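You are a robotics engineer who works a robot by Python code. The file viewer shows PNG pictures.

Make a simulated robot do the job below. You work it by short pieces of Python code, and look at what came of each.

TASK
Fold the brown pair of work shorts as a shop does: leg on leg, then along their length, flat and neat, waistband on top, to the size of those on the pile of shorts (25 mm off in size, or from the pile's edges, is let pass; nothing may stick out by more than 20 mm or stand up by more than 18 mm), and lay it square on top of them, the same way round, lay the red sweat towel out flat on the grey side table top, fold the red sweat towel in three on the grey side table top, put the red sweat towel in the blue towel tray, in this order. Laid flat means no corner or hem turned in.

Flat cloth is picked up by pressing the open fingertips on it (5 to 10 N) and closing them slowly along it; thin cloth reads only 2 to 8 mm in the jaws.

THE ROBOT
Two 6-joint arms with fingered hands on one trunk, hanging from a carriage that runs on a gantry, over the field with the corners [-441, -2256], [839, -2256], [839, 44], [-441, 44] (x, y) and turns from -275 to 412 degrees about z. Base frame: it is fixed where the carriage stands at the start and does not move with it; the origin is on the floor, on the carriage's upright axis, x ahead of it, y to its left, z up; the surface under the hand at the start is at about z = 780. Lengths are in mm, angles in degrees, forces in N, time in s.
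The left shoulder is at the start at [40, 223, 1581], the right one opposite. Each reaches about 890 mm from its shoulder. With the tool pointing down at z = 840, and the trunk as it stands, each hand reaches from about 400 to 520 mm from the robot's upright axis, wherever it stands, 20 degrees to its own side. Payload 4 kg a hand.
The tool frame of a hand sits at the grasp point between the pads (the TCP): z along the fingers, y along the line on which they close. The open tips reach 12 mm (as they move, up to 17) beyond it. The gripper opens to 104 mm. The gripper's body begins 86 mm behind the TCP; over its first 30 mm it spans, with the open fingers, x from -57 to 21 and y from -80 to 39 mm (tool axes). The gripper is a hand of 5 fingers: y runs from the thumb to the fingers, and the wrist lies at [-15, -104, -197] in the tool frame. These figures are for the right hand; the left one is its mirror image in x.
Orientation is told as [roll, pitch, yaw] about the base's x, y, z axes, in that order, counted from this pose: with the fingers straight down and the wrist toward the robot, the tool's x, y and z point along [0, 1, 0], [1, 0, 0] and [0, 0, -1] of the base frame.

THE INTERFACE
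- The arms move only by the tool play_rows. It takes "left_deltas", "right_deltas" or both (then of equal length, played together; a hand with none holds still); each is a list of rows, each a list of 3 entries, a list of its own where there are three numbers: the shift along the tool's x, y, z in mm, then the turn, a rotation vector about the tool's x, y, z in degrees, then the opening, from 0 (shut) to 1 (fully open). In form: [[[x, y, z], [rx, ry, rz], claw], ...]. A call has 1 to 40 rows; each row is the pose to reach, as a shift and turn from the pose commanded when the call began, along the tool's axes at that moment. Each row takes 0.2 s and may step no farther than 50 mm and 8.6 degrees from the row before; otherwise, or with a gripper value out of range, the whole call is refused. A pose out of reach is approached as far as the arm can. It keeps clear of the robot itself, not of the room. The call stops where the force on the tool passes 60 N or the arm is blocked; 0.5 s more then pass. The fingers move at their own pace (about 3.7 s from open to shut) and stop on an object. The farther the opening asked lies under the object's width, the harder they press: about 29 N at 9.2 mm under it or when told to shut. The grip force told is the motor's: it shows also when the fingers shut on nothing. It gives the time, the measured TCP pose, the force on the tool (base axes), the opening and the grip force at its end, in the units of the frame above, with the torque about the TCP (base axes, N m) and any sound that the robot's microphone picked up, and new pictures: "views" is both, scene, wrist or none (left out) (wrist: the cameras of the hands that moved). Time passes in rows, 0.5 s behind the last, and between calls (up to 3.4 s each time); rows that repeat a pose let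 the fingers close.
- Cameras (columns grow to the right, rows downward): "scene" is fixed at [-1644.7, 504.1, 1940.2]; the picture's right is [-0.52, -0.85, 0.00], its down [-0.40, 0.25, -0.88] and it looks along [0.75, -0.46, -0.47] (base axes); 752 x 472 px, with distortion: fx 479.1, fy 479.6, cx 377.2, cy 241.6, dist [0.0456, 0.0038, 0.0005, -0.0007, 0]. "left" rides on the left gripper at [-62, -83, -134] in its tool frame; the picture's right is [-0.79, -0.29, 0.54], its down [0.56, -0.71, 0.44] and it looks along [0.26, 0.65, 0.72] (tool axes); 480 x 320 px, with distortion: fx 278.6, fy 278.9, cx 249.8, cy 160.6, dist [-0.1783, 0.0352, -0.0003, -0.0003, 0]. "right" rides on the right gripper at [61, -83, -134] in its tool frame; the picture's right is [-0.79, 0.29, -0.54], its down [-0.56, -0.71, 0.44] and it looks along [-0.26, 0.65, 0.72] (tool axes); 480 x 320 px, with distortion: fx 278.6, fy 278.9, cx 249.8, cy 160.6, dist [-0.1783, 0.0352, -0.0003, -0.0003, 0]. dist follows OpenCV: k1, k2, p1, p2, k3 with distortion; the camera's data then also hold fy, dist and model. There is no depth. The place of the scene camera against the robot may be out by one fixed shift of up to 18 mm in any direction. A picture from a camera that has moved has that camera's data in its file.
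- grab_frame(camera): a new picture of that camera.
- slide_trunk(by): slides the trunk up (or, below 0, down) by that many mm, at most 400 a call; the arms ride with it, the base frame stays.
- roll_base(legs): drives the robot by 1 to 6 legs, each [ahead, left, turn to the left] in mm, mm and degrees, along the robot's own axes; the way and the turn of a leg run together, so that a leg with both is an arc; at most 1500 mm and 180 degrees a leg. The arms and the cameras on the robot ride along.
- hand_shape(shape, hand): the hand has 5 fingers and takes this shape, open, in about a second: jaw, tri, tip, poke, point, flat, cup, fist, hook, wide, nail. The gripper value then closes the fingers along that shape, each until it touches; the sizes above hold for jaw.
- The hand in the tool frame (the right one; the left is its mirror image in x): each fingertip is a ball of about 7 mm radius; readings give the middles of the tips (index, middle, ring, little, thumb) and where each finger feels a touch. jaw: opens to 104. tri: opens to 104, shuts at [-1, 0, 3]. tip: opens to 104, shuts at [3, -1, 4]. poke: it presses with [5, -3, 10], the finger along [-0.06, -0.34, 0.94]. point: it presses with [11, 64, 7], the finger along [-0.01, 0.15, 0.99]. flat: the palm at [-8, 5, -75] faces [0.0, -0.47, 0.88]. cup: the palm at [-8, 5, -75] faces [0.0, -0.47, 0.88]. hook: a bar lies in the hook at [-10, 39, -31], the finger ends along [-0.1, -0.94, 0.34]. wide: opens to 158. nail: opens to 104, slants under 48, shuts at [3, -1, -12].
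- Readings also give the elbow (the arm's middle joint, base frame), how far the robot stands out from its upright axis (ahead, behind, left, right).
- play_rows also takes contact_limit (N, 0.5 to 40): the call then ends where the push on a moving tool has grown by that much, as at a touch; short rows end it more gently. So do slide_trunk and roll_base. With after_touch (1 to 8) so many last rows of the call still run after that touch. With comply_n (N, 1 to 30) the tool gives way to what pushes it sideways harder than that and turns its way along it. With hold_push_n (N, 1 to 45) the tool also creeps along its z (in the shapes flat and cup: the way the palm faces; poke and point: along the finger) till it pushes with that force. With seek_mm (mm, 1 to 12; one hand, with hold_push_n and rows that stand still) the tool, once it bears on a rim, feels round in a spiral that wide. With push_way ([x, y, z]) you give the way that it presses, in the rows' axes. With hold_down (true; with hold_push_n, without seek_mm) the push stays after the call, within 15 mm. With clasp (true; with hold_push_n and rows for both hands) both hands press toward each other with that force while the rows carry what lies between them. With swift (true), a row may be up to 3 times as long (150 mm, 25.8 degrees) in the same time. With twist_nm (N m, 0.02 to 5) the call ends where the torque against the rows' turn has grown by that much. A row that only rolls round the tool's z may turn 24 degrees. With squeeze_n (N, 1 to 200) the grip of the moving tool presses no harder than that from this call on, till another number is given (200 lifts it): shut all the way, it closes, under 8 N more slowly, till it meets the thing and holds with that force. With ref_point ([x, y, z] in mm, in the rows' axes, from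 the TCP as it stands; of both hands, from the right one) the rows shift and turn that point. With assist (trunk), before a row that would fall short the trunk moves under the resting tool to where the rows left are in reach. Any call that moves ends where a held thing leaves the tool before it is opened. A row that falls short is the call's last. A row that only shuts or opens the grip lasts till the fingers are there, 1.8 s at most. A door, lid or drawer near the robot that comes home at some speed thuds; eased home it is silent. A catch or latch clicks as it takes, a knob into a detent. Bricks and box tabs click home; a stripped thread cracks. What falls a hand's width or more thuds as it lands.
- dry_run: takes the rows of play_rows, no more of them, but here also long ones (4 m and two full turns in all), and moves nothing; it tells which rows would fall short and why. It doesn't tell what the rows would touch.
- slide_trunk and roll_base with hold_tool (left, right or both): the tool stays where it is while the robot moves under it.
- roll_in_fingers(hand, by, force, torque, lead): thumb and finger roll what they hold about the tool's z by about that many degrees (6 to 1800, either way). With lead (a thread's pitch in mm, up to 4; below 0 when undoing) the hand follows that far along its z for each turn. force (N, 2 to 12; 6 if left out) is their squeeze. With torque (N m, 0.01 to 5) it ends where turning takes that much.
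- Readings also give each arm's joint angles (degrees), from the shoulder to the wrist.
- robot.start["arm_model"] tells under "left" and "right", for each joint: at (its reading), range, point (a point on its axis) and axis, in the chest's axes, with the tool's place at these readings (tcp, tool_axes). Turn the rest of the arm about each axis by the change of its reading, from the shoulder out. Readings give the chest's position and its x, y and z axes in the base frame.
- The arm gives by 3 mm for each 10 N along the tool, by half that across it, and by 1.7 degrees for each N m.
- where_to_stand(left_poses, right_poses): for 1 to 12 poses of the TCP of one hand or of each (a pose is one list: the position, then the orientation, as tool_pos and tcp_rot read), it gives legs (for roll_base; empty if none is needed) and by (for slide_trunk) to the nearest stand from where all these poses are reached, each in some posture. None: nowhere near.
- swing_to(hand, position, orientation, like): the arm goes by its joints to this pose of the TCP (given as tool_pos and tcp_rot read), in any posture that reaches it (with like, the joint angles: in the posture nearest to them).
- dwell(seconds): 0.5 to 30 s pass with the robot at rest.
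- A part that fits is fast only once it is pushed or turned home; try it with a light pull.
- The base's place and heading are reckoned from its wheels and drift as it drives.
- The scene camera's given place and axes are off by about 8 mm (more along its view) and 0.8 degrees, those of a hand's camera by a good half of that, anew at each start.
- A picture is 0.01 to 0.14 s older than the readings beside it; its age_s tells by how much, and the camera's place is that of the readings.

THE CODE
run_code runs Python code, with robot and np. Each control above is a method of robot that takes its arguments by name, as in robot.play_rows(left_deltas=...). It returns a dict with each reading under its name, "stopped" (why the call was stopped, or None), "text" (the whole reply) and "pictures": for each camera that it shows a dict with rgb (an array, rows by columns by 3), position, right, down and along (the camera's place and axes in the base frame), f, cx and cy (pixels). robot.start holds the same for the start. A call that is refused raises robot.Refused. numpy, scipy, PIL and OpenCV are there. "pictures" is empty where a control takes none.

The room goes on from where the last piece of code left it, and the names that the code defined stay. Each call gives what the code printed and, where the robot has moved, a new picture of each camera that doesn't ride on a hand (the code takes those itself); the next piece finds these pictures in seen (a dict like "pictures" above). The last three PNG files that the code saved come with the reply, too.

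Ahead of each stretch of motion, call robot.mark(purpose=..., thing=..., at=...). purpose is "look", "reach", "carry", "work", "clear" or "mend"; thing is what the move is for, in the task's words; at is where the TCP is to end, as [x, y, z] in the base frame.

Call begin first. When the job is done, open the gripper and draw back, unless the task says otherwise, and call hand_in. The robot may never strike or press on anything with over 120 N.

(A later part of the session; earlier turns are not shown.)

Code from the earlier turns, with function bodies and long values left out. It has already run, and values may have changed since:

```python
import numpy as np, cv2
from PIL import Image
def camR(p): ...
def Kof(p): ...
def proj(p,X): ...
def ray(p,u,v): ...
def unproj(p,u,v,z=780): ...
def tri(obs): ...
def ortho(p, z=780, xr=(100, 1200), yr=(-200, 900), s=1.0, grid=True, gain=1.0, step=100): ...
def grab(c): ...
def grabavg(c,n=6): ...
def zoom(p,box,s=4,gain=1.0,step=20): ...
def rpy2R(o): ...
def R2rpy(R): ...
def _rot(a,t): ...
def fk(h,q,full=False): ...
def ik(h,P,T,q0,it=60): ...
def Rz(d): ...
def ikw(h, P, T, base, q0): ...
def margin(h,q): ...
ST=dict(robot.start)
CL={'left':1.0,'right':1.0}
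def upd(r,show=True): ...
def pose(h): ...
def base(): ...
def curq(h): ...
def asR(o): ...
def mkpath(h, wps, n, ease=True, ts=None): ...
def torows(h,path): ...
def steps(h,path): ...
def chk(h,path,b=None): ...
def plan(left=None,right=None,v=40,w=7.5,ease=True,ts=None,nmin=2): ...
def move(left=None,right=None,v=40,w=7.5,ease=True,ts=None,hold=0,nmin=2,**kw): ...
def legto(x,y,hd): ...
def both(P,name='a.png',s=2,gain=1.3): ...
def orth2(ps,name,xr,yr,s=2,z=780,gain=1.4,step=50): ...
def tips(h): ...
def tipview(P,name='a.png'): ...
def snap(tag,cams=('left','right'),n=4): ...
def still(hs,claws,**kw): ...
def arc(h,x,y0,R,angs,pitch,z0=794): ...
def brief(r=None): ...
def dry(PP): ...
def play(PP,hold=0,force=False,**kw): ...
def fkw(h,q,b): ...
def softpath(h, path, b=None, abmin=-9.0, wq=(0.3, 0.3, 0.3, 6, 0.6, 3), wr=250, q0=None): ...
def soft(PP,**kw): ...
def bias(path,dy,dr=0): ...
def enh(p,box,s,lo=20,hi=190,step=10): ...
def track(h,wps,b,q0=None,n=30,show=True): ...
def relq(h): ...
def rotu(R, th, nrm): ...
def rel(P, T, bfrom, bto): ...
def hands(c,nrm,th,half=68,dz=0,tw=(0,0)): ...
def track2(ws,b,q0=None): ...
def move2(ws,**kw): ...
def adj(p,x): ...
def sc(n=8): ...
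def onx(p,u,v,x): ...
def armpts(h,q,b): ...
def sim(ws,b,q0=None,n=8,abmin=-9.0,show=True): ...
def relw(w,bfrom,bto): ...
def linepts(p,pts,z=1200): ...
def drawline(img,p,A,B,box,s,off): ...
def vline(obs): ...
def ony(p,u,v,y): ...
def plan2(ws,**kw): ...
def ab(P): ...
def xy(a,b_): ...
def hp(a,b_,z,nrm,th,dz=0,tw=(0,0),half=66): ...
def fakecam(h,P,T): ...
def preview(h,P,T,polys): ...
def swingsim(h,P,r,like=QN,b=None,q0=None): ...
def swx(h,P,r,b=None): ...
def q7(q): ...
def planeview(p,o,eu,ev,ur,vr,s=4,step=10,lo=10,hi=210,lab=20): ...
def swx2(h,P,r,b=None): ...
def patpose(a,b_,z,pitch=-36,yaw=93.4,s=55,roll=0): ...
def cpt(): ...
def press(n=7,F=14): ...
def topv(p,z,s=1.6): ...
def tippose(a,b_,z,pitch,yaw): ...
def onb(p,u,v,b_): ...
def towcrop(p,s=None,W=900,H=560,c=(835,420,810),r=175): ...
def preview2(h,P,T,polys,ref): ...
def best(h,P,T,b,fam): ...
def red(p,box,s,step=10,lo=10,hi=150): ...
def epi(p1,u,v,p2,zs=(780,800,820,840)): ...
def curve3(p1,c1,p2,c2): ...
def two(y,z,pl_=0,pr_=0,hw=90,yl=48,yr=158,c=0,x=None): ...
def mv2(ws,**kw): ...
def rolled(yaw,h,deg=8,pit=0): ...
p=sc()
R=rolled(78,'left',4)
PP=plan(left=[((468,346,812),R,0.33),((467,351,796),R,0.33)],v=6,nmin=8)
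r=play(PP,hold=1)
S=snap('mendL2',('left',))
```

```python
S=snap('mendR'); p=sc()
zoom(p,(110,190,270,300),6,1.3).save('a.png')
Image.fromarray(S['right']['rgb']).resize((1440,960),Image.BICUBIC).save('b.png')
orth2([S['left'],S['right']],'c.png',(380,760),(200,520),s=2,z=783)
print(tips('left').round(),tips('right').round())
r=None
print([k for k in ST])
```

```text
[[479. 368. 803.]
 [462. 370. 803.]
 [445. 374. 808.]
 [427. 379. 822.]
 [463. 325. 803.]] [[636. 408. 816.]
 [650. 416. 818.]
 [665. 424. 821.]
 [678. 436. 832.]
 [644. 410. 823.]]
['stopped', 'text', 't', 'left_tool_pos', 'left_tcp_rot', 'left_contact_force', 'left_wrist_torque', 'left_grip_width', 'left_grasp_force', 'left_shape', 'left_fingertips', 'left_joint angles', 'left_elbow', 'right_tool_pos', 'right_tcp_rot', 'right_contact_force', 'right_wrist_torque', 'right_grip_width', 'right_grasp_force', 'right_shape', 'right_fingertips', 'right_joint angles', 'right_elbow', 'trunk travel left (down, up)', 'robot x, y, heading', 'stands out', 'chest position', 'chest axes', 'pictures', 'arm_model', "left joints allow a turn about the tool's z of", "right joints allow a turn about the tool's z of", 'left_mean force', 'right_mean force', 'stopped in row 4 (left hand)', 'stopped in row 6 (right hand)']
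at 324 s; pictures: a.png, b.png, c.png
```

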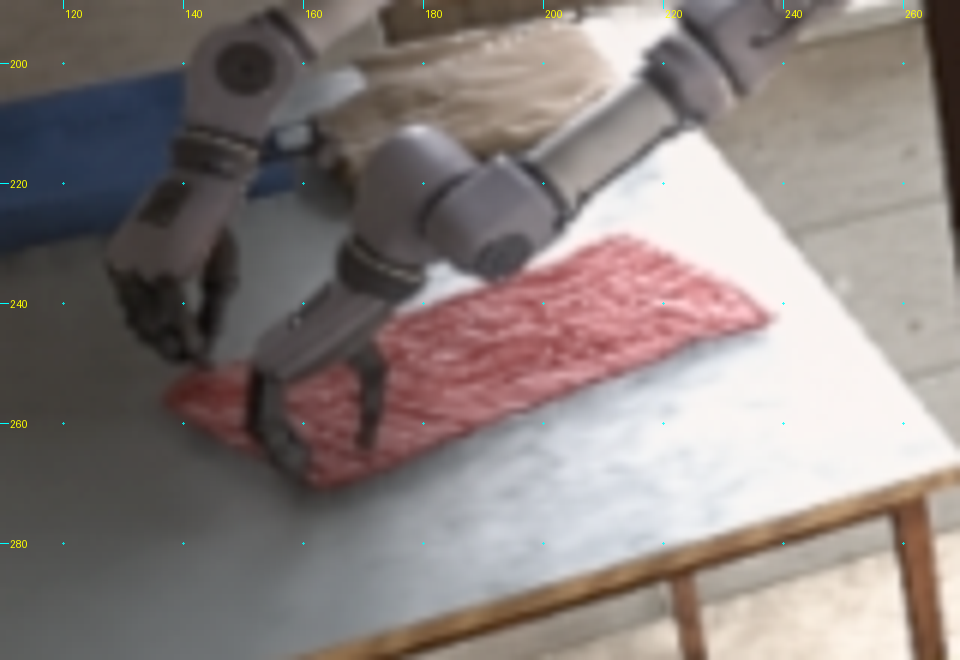

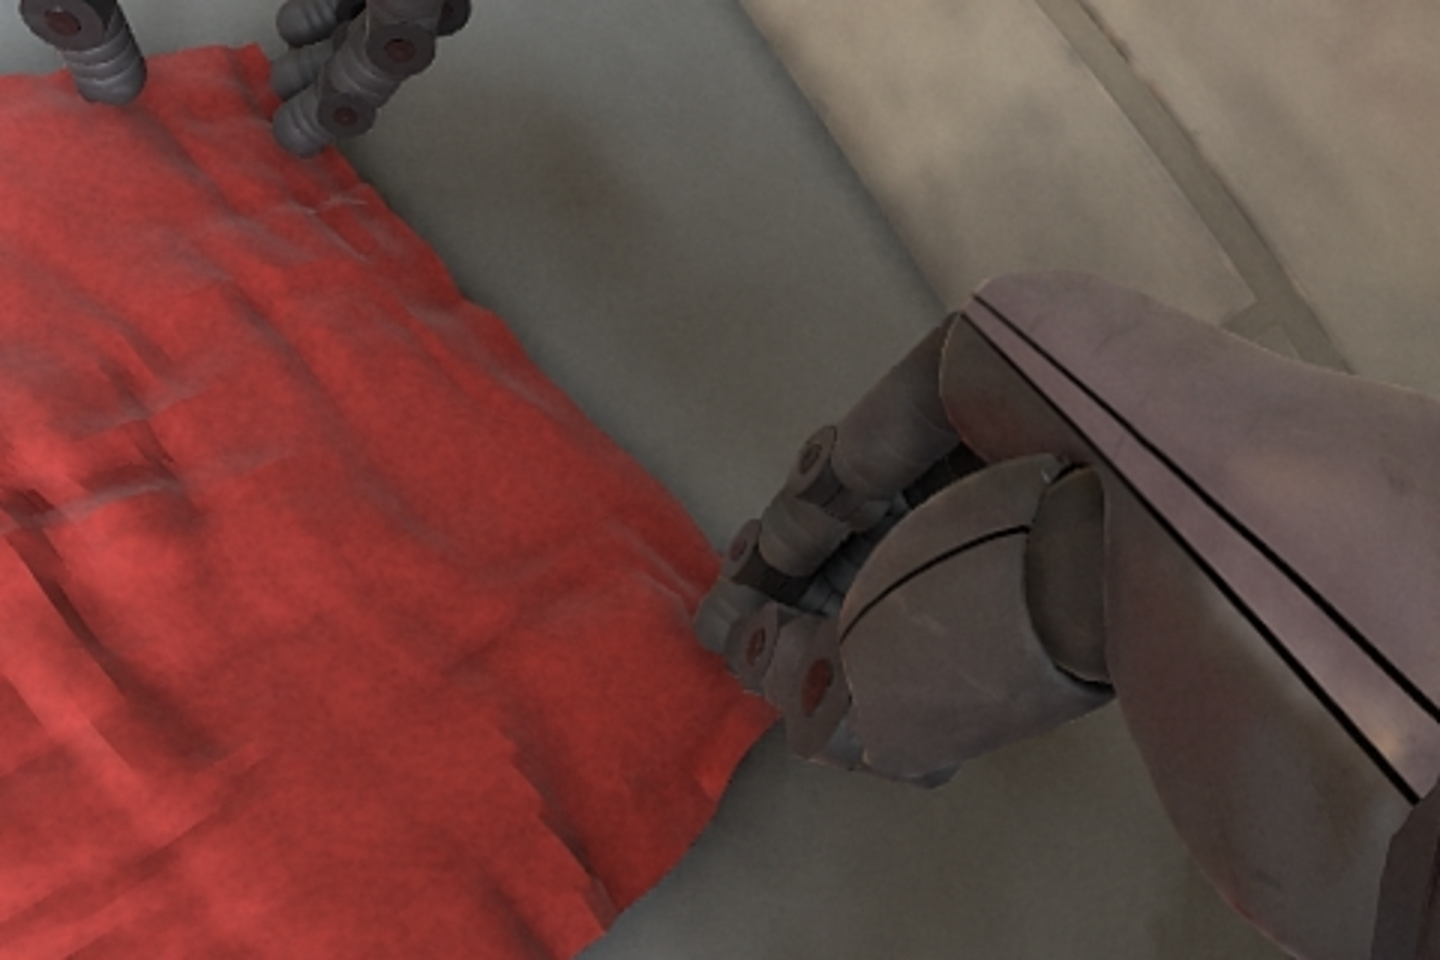

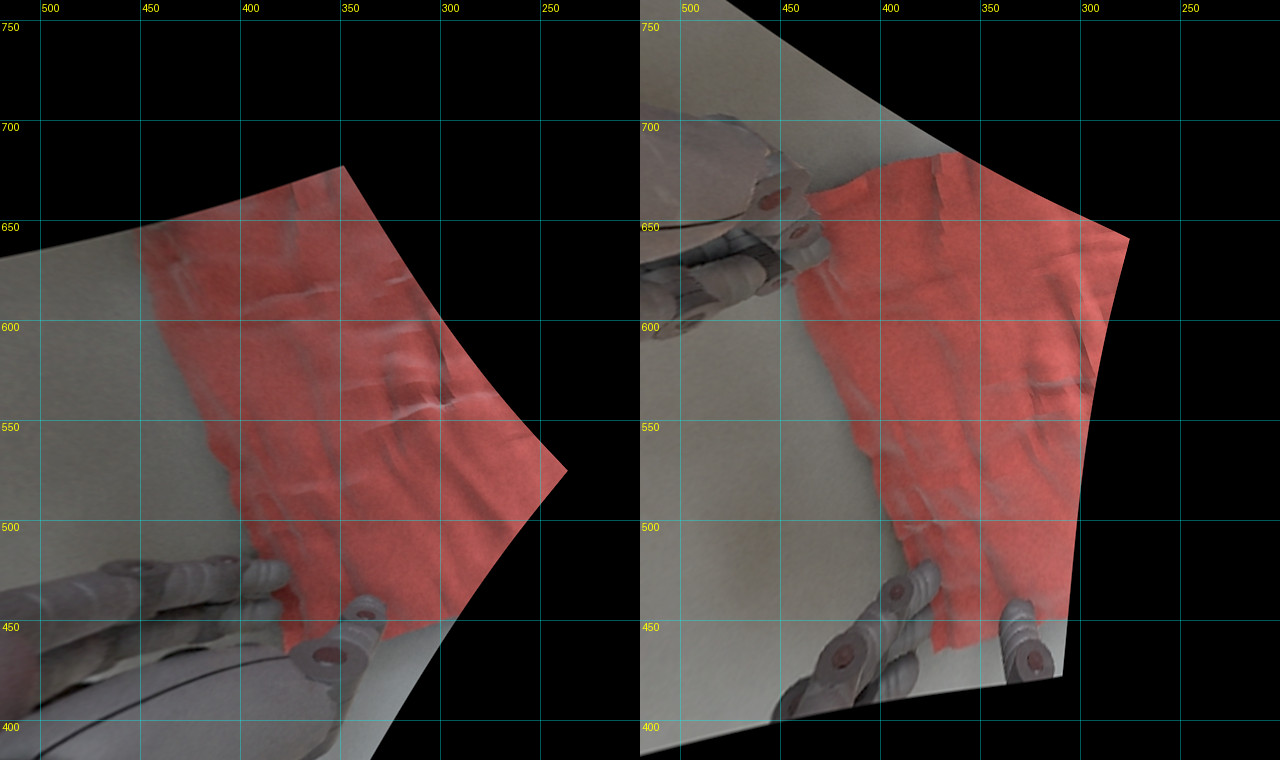

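```python
robot.mark(purpose='mend',thing='red sweat towel (far corners, pinch anew)',at=[468,347,795])
RL=rolled(75,'left',3); RR=rolled(129,'right',3)
PP=plan(left=[((468,347,804),RL,0.38),((468,347,795.5),RL,0.38)],right=[((641,412,808),RR,0.38),((640,414,795.5),RR,0.38)],v=6,nmin=8)
print(len(PP['left']),chk('left',PP['left']),chk('right',PP['right']))
r=play(PP,hold=1)
print(tips('left').round(),tips('right').round())
S=snap('mend3')
Image.fromarray(np.hstack([S['left']['rgb'],S['right']['rgb']])).resize((1920,640),Image.BICUBIC).save('b.png')
print(r['text'][-900:])
```

```text
8 (2, np.float64(0.1)) (4, np.float64(0.1))
t 325.6 stopped None base [672.2, -110.9, 103.0] chest [672.3, -110.8, 1466.0]
  left [467.9, 347.8, 796.1] [3.0, -0.1, 75.1] F [-0.3, -0.1, 1.5] w 38.4 g 0.0 q [9.7, -1.9, 0.0, 54.1, -155.5, 31.6, 133.5]
  right [640.0, 414.1, 796.1] [-2.9, 0.0, 128.8] F [-0.9, -0.9, 1.3] w 38.4 g 0.0 q [15.0, -2.8, 0.0, 47.1, -158.2, 28.9, 137.1]
[[482. 371. 792.]
 [464. 376. 793.]
 [448. 381. 798.]
 [428. 386. 810.]
 [460. 321. 793.]] [[617. 431. 792.]
 [631. 441. 793.]
 [645. 452. 797.]
 [660. 466. 810.]
 [658. 393. 793.]]
nt angles: [9.7, -1.9, 0.0, 54.1, -155.5, 31.6, 133.5]
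left_elbow: [437.0, -34.0, 1132.0]
right_tool_pos: [640.0, 414.1, 796.1]
right_tcp_rot: [-2.9, 0.0, 128.8]
right_contact_force: [-0.9, -0.9, 1.3]
right_wrist_torque: [0.05, -0.15, -0.08]
right_grip_width: 38.4
right_grasp_force: 0.0
right_shape: jaw
right_fingertips: [[7.8, 27.3, 4.0], [-9.7, 27.1, 3.5], [-28.1, 26.7, 0.1], [-49.1, 27.6, -11.7], [-0.2, -27.7, 3.4]]
right_joint angles: [15.0, -2.8, 0.0, 47.1, -158.2, 28.9, 137.1]
right_elbow: [837.0, 89.0, 1142.0]
left joints allow a turn about the tool's z of: [60.0, 0.0]
right joints allow a turn about the tool's z of: [0.0, -40.0]
trunk travel left (down, up): [-639.0, 161.0]
robot x, y, heading: [672.2, -110.9, 103.0]
stands out: [590.0, 90.0, 280.0, 280.0]
chest position: [672.3, -110.8, 1466.0]
chest axes: [[-0.2261, 0.9741, 0.0001], [-0.9741, -0.2261, 0.0], [0.0, -0.0001, 1.0]]
at 326 s; pictures: scene, b.png
```

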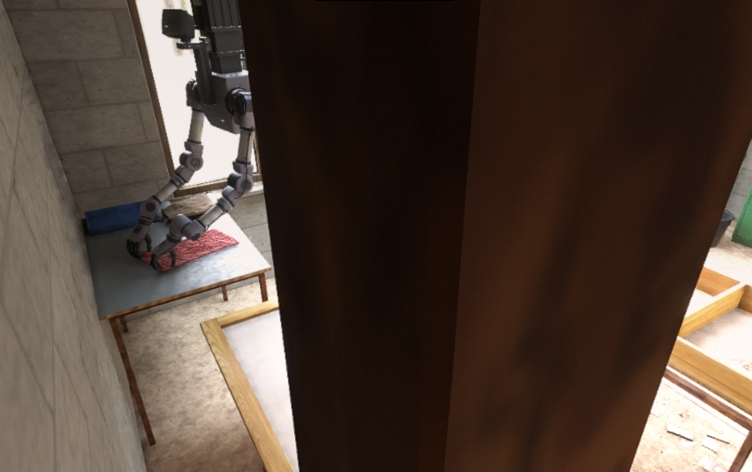

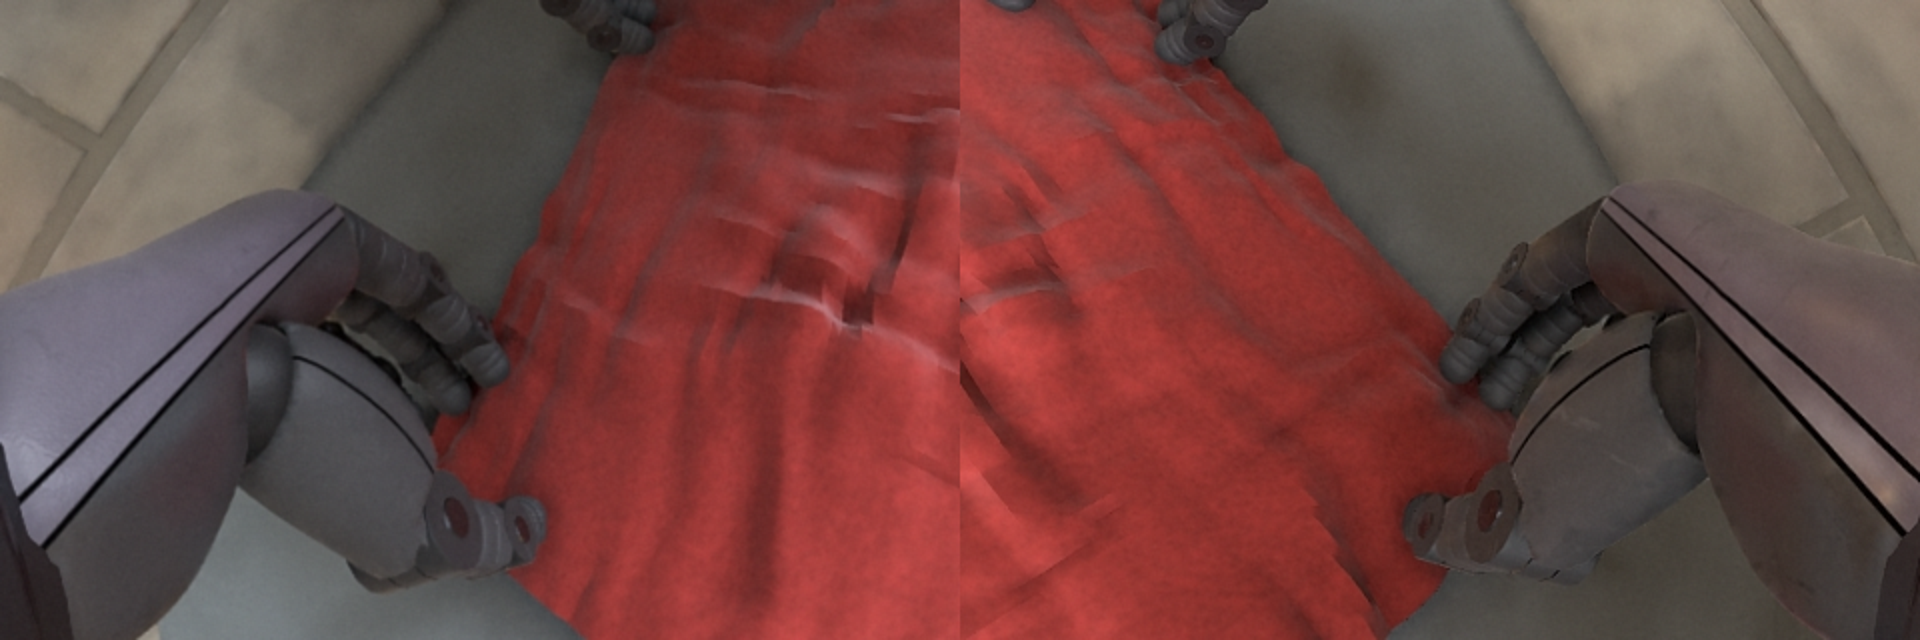

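```python
robot.mark(purpose='reach',thing='red sweat towel (pinch the far corners)',at=[468,347,793])
r=still(['left','right'],[0.38]*4+list(np.linspace(0.38,0,11)[1:])+[0,0],hold_push_n=8)
print(tips('left').round(),tips('right').round())
S=snap('mend4')
Image.fromarray(np.hstack([S['left']['rgb'],S['right']['rgb']])).resize((1920,640),Image.BICUBIC).save('b.png')
```

```text
t 330.9 stopped stopped in row 14 (left hand): the held thing left the tool; the commanded pose is now the measured one base [672.2, -110.9, 103.0] chest [672.3, -110.6, 1465.8]
  left [469.5, 350.0, 794.7] [2.9, -0.8, 75.2] F [0.3, 1.0, 3.7] w 0.0 g 0.1 q [9.9, -2.0, 0.0, 53.0, -154.2, 30.4, 132.2]
  right [638.1, 414.9, 794.1] [-2.6, -0.5, 128.9] F [-1.5, -1.7, 2.6] w 10.4 g 29.1 q [15.3, -2.9, 0.0, 45.7, -156.6, 27.8, 135.7]
  !! stopped in row 14 (left hand) the held thing left the tool; the commanded pose is now the measured one
[[477. 359. 792.]
 [461. 360. 791.]
 [445. 360. 795.]
 [429. 364. 809.]
 [468. 348. 791.]] [[624. 422. 790.]
 [638. 431. 791.]
 [653. 439. 795.]
 [667. 451. 808.]
 [639. 412. 794.]]
at 331 s; pictures: scene, b.png
```

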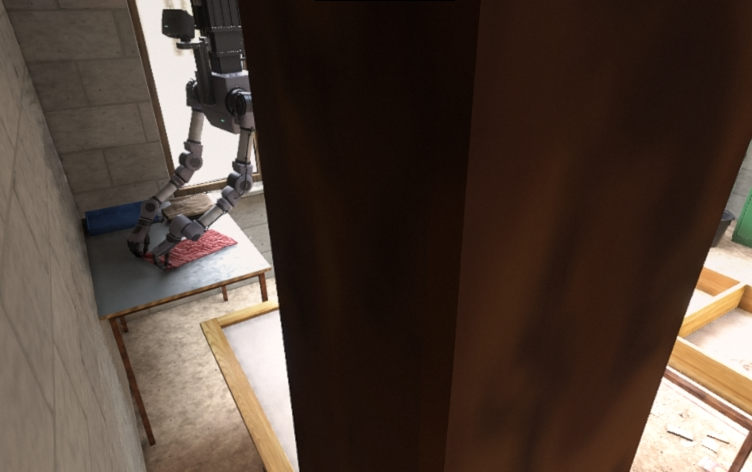

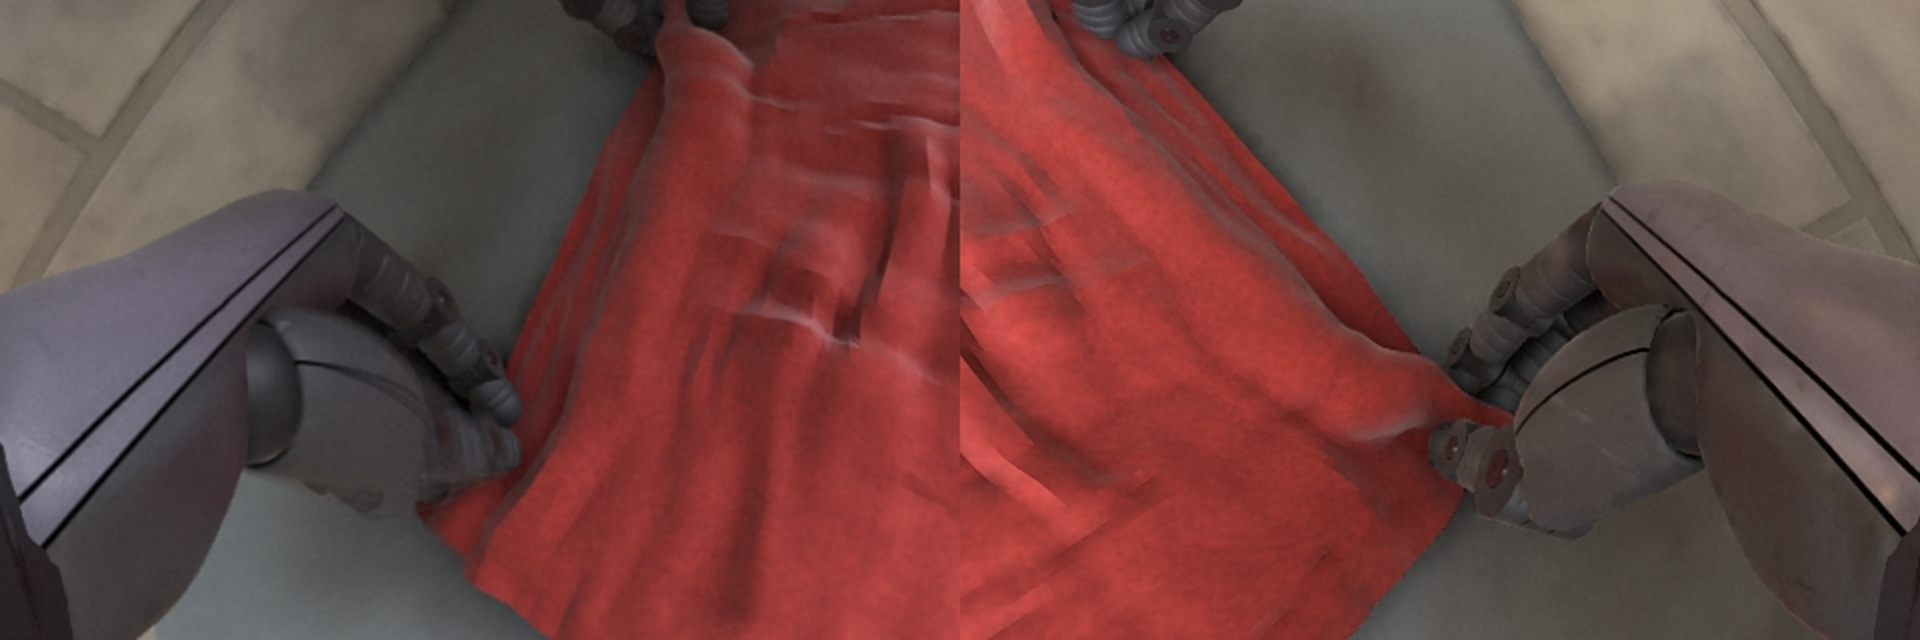

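```python
S=snap('mend5'); p=sc()
zoom(p,(110,190,270,300),6,1.3).save('a.png')
a=zoom(S['left'],(160,120,400,320),4,1.3); b=zoom(S['right'],(0,0,240,200),4,1.3)
im=Image.new('RGB',(a.width+b.width,a.height)); im.paste(a,(0,0)); im.paste(b,(a.width,0)); im.save('b.png')
orth2([S['left'],S['right']],'c.png',(400,700),(250,480),s=3,z=786,step=25)
```

```text
at 331 s; pictures: a.png, b.png, c.png
```

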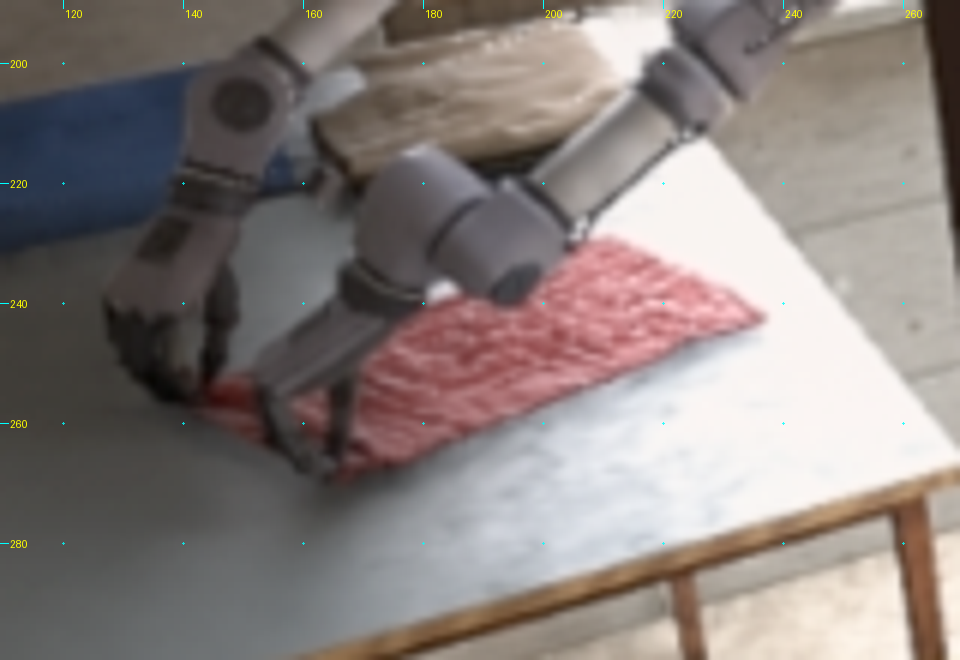

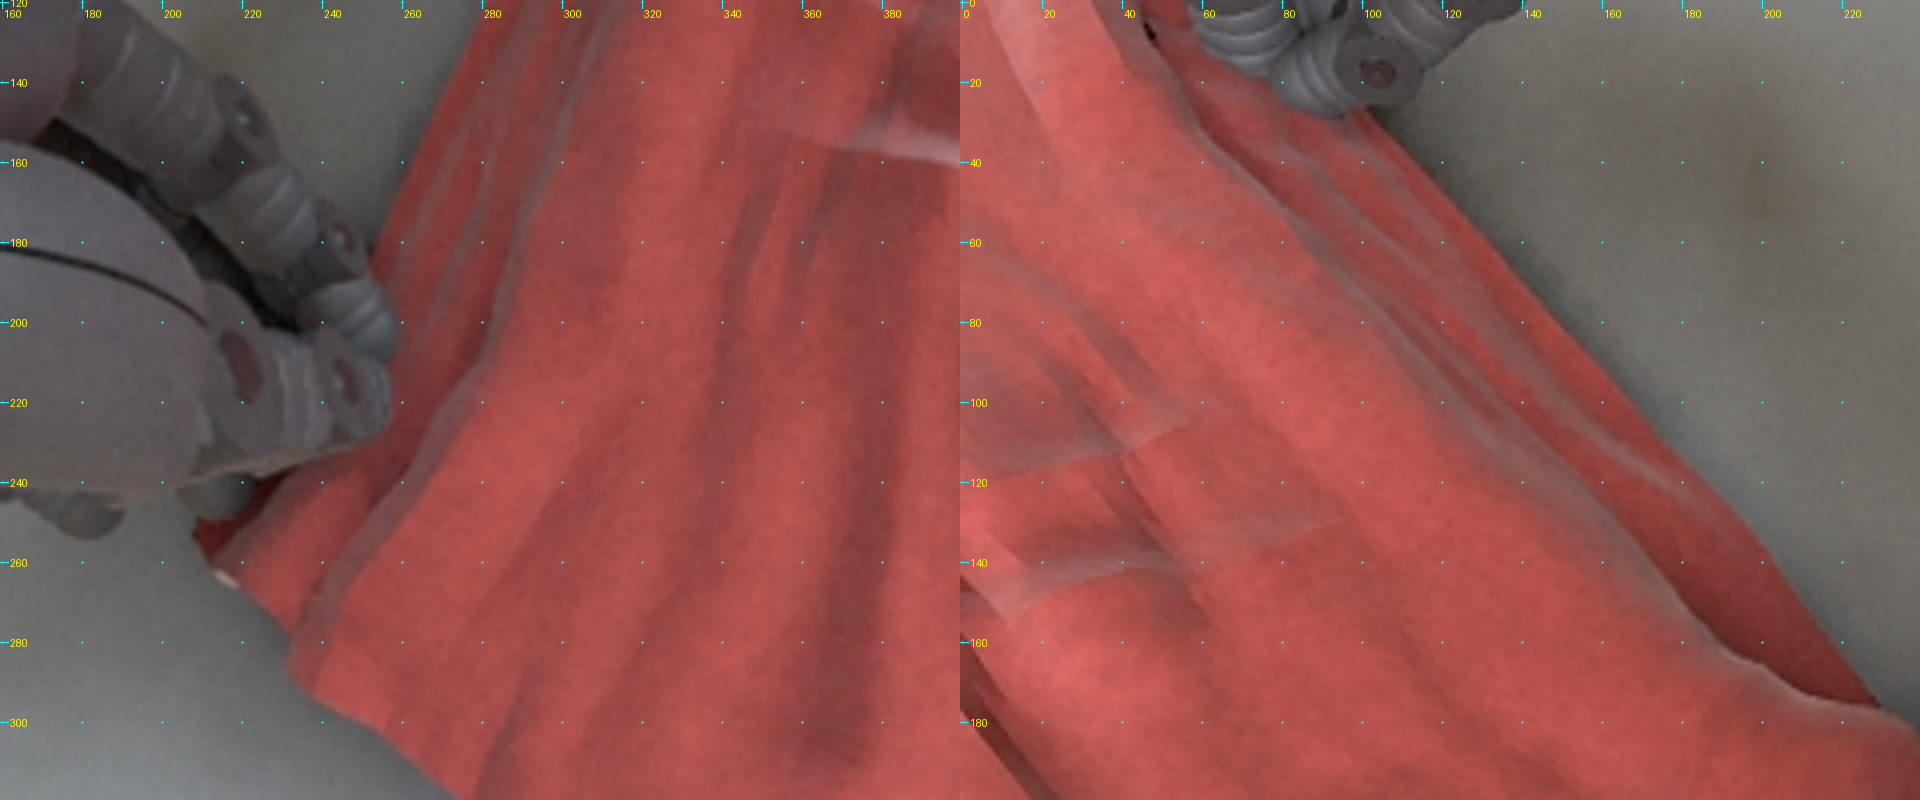

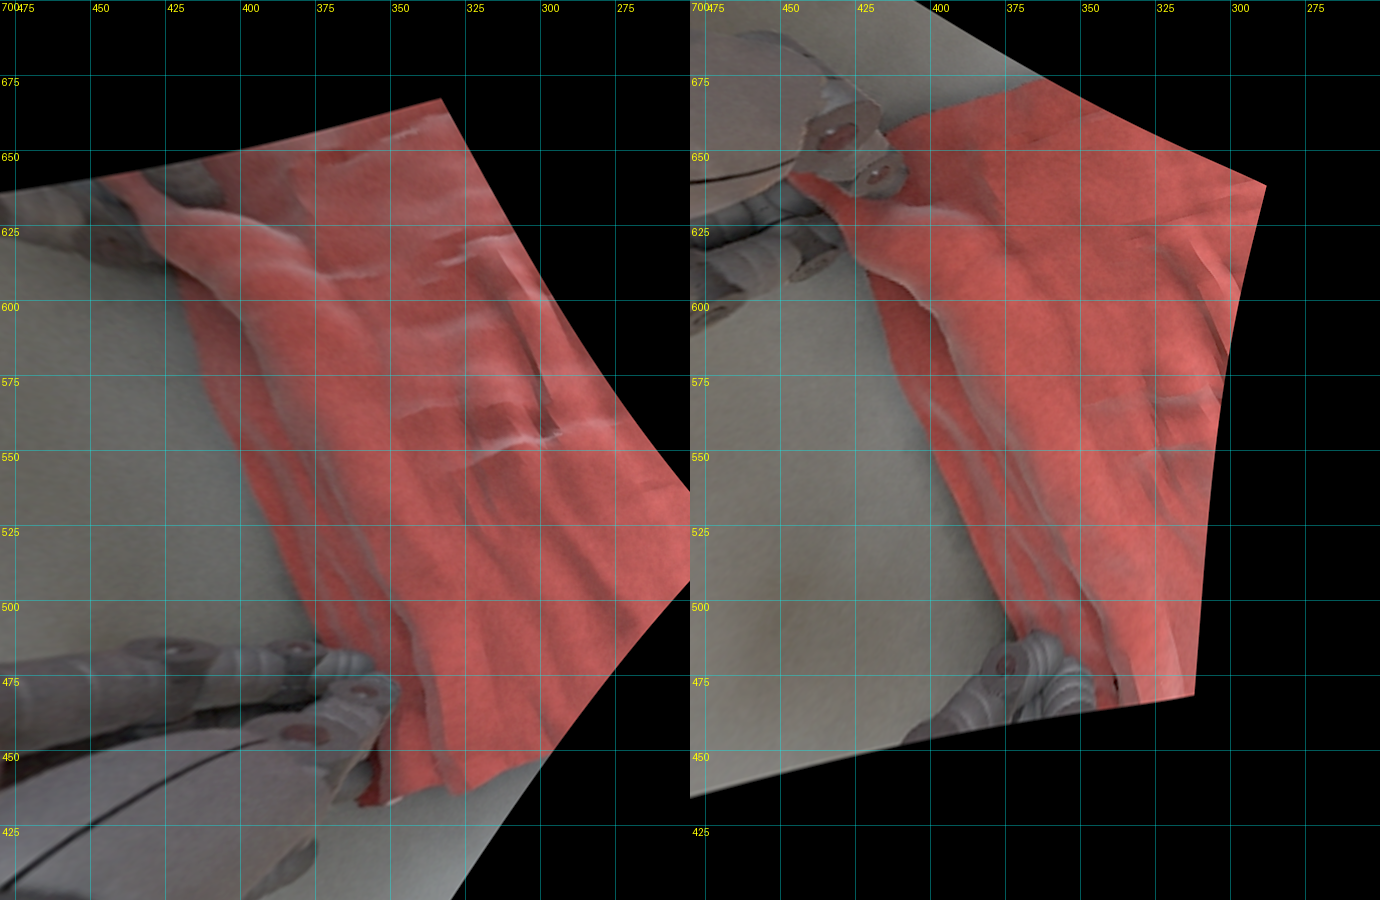

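```python
robot.mark(purpose='mend',thing='red sweat towel (far-left corner, straddle the ridge)',at=[470,332,795])
CL['left']=0.0; CL['right']=0.0
RL=rolled(76,'left',2,-3)
PP=plan(left=[((470,348,810),RL,0.15),((470,334,812),RL,0.42),((470,332,796),RL,0.42)],v=7,nmin=11,ease=False)
print(len(PP['left']),chk('left',PP['left']))
for x in PP['left']: print(x[0].round(),round(x[2],2))
r=play(PP,hold=1)
print(tips('left').round(),tips('right').round())
S=snap('mend6')
Image.fromarray(np.hstack([S['left']['rgb'],S['right']['rgb']])).resize((1920,640),Image.BICUBIC).save('b.png')
orth2([S['left'],S['right']],'c.png',(400,700),(250,480),s=3,z=786,step=25)
```

```text
11 (10, np.float64(0.1))
[470. 350. 800.] 0.04
[470. 349. 805.] 0.08
[470. 349. 809.] 0.12
[470. 348. 810.] 0.17
[470. 343. 811.] 0.25
[470. 338. 812.] 0.33
[470. 334. 812.] 0.41
[470. 333. 811.] 0.42
[470. 333. 807.] 0.42
[470. 332. 802.] 0.42
[470. 332. 796.] 0.42
t 333.9 stopped None base [672.2, -110.9, 103.0] chest [672.3, -110.8, 1466.0]
  left [469.2, 331.8, 795.8] [2.0, -2.9, 75.9] F [0.3, 0.1, 3.4] w 42.8 g 0.1 q [5.6, -1.3, 0.0, 57.1, -149.3, 29.2, 129.3]
  right [638.1, 414.9, 794.3] [-2.7, -0.5, 128.8] F [-0.5, -1.1, 3.8] w 8.0 g 29.2 q [15.3, -2.9, 0.0, 45.7, -156.7, 27.7, 135.7]
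[[484. 359. 793.]
 [466. 363. 794.]
 [450. 366. 798.]
 [429. 372. 811.]
 [461. 303. 791.]] [[624. 422. 790.]
 [638. 431. 791.]
 [654. 437. 796.]
 [667. 449. 809.]
 [639. 412. 794.]]
at 334 s; pictures: scene, b.png, c.png
```

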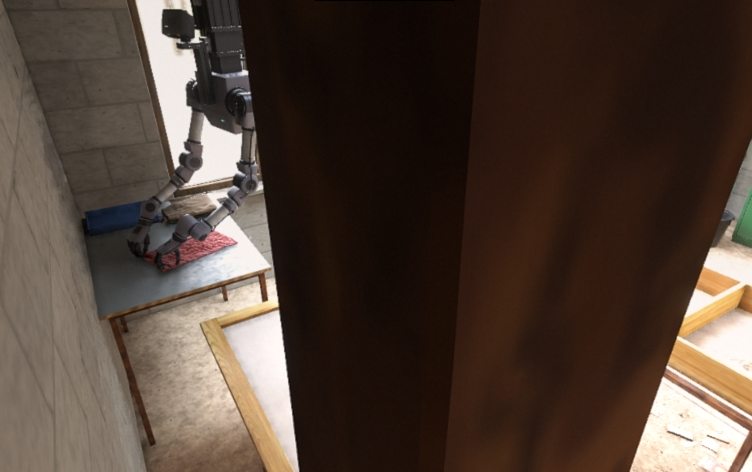

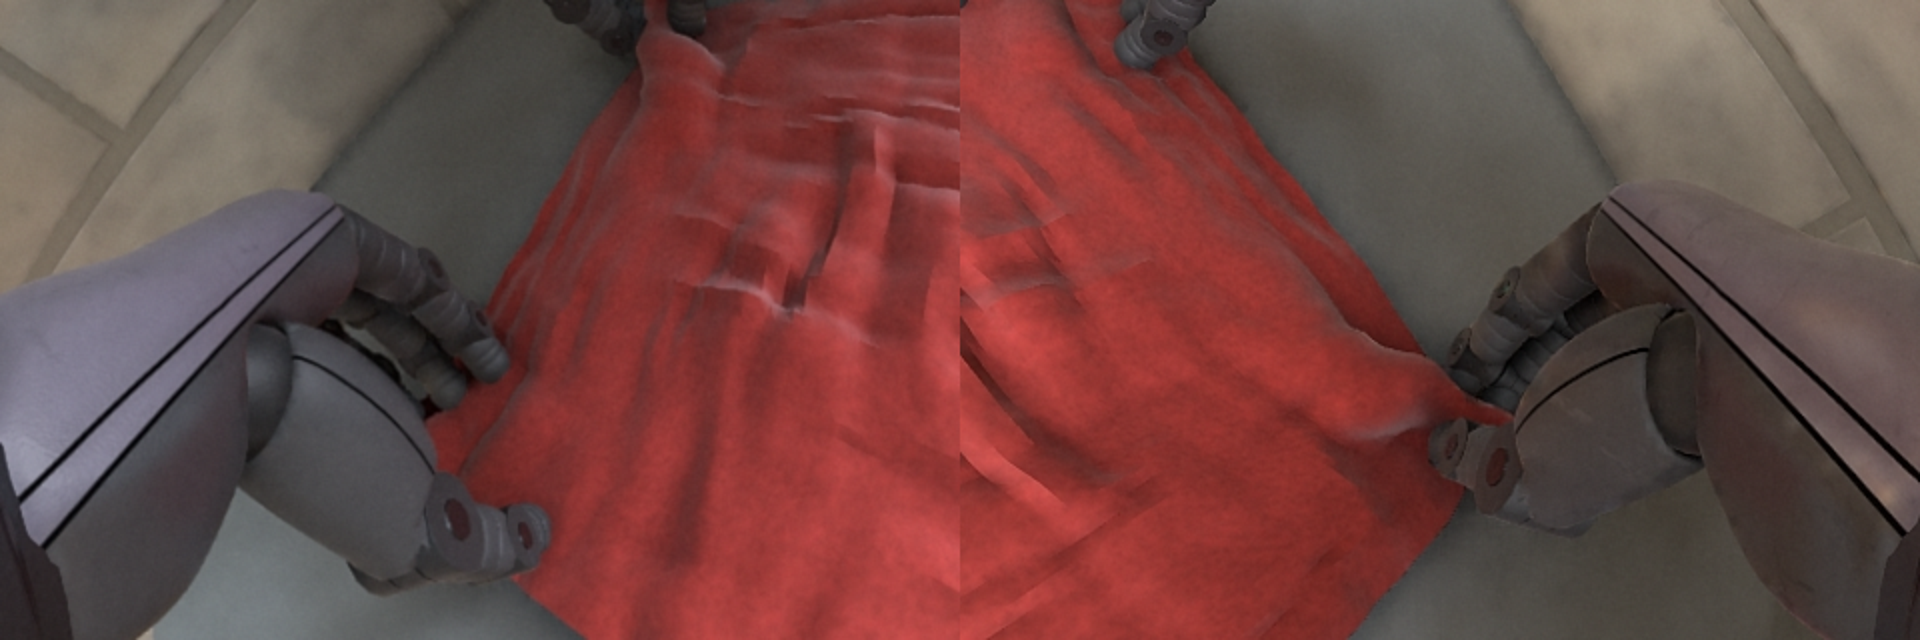

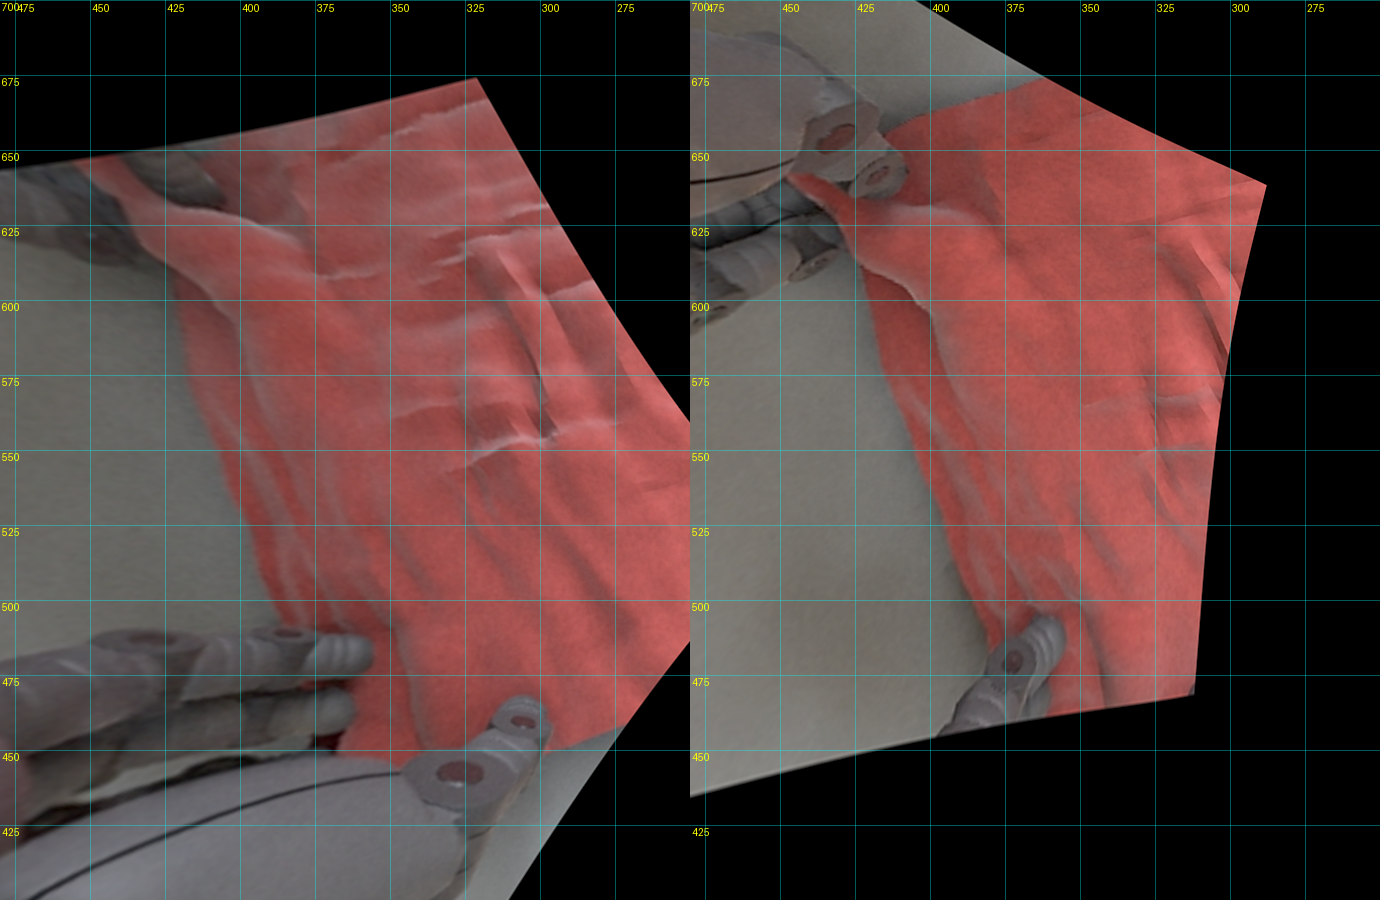

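```python
r=still(['left'],[0.42]*4+list(np.linspace(0.42,0,11)[1:])+[0],hold_push_n=9)
print(tips('left').round(),tips('right').round())
S=snap('mend7')
Image.fromarray(np.hstack([S['left']['rgb'],S['right']['rgb']])).resize((1920,640),Image.BICUBIC).save('b.png')
p=sc(); zoom(p,(110,190,270,300),6,1.3).save('a.png')
```

```text
t 339.1 stopped None base [672.2, -110.9, 103.0] chest [672.4, -110.4, 1466.0]
  left [470.1, 334.6, 793.0] [1.9, -3.4, 75.9] F [1.8, 1.2, 9.7] w 9.2 g 28.8 q [6.1, -1.5, 0.0, 55.3, -147.4, 27.7, 127.3]
  right [637.8, 415.4, 794.3] [-2.7, -0.5, 128.8] F [-1.4, -1.6, 3.6] w 8.0 g 29.2 q [15.3, -3.0, 0.0, 45.6, -156.7, 27.7, 135.7]
[[480. 345. 791.]
 [463. 349. 791.]
 [447. 348. 794.]
 [429. 354. 807.]
 [471. 332. 793.]] [[624. 422. 790.]
 [637. 432. 791.]
 [654. 438. 796.]
 [667. 449. 809.]
 [639. 413. 794.]]
at 339 s; pictures: scene, b.png, a.png
```

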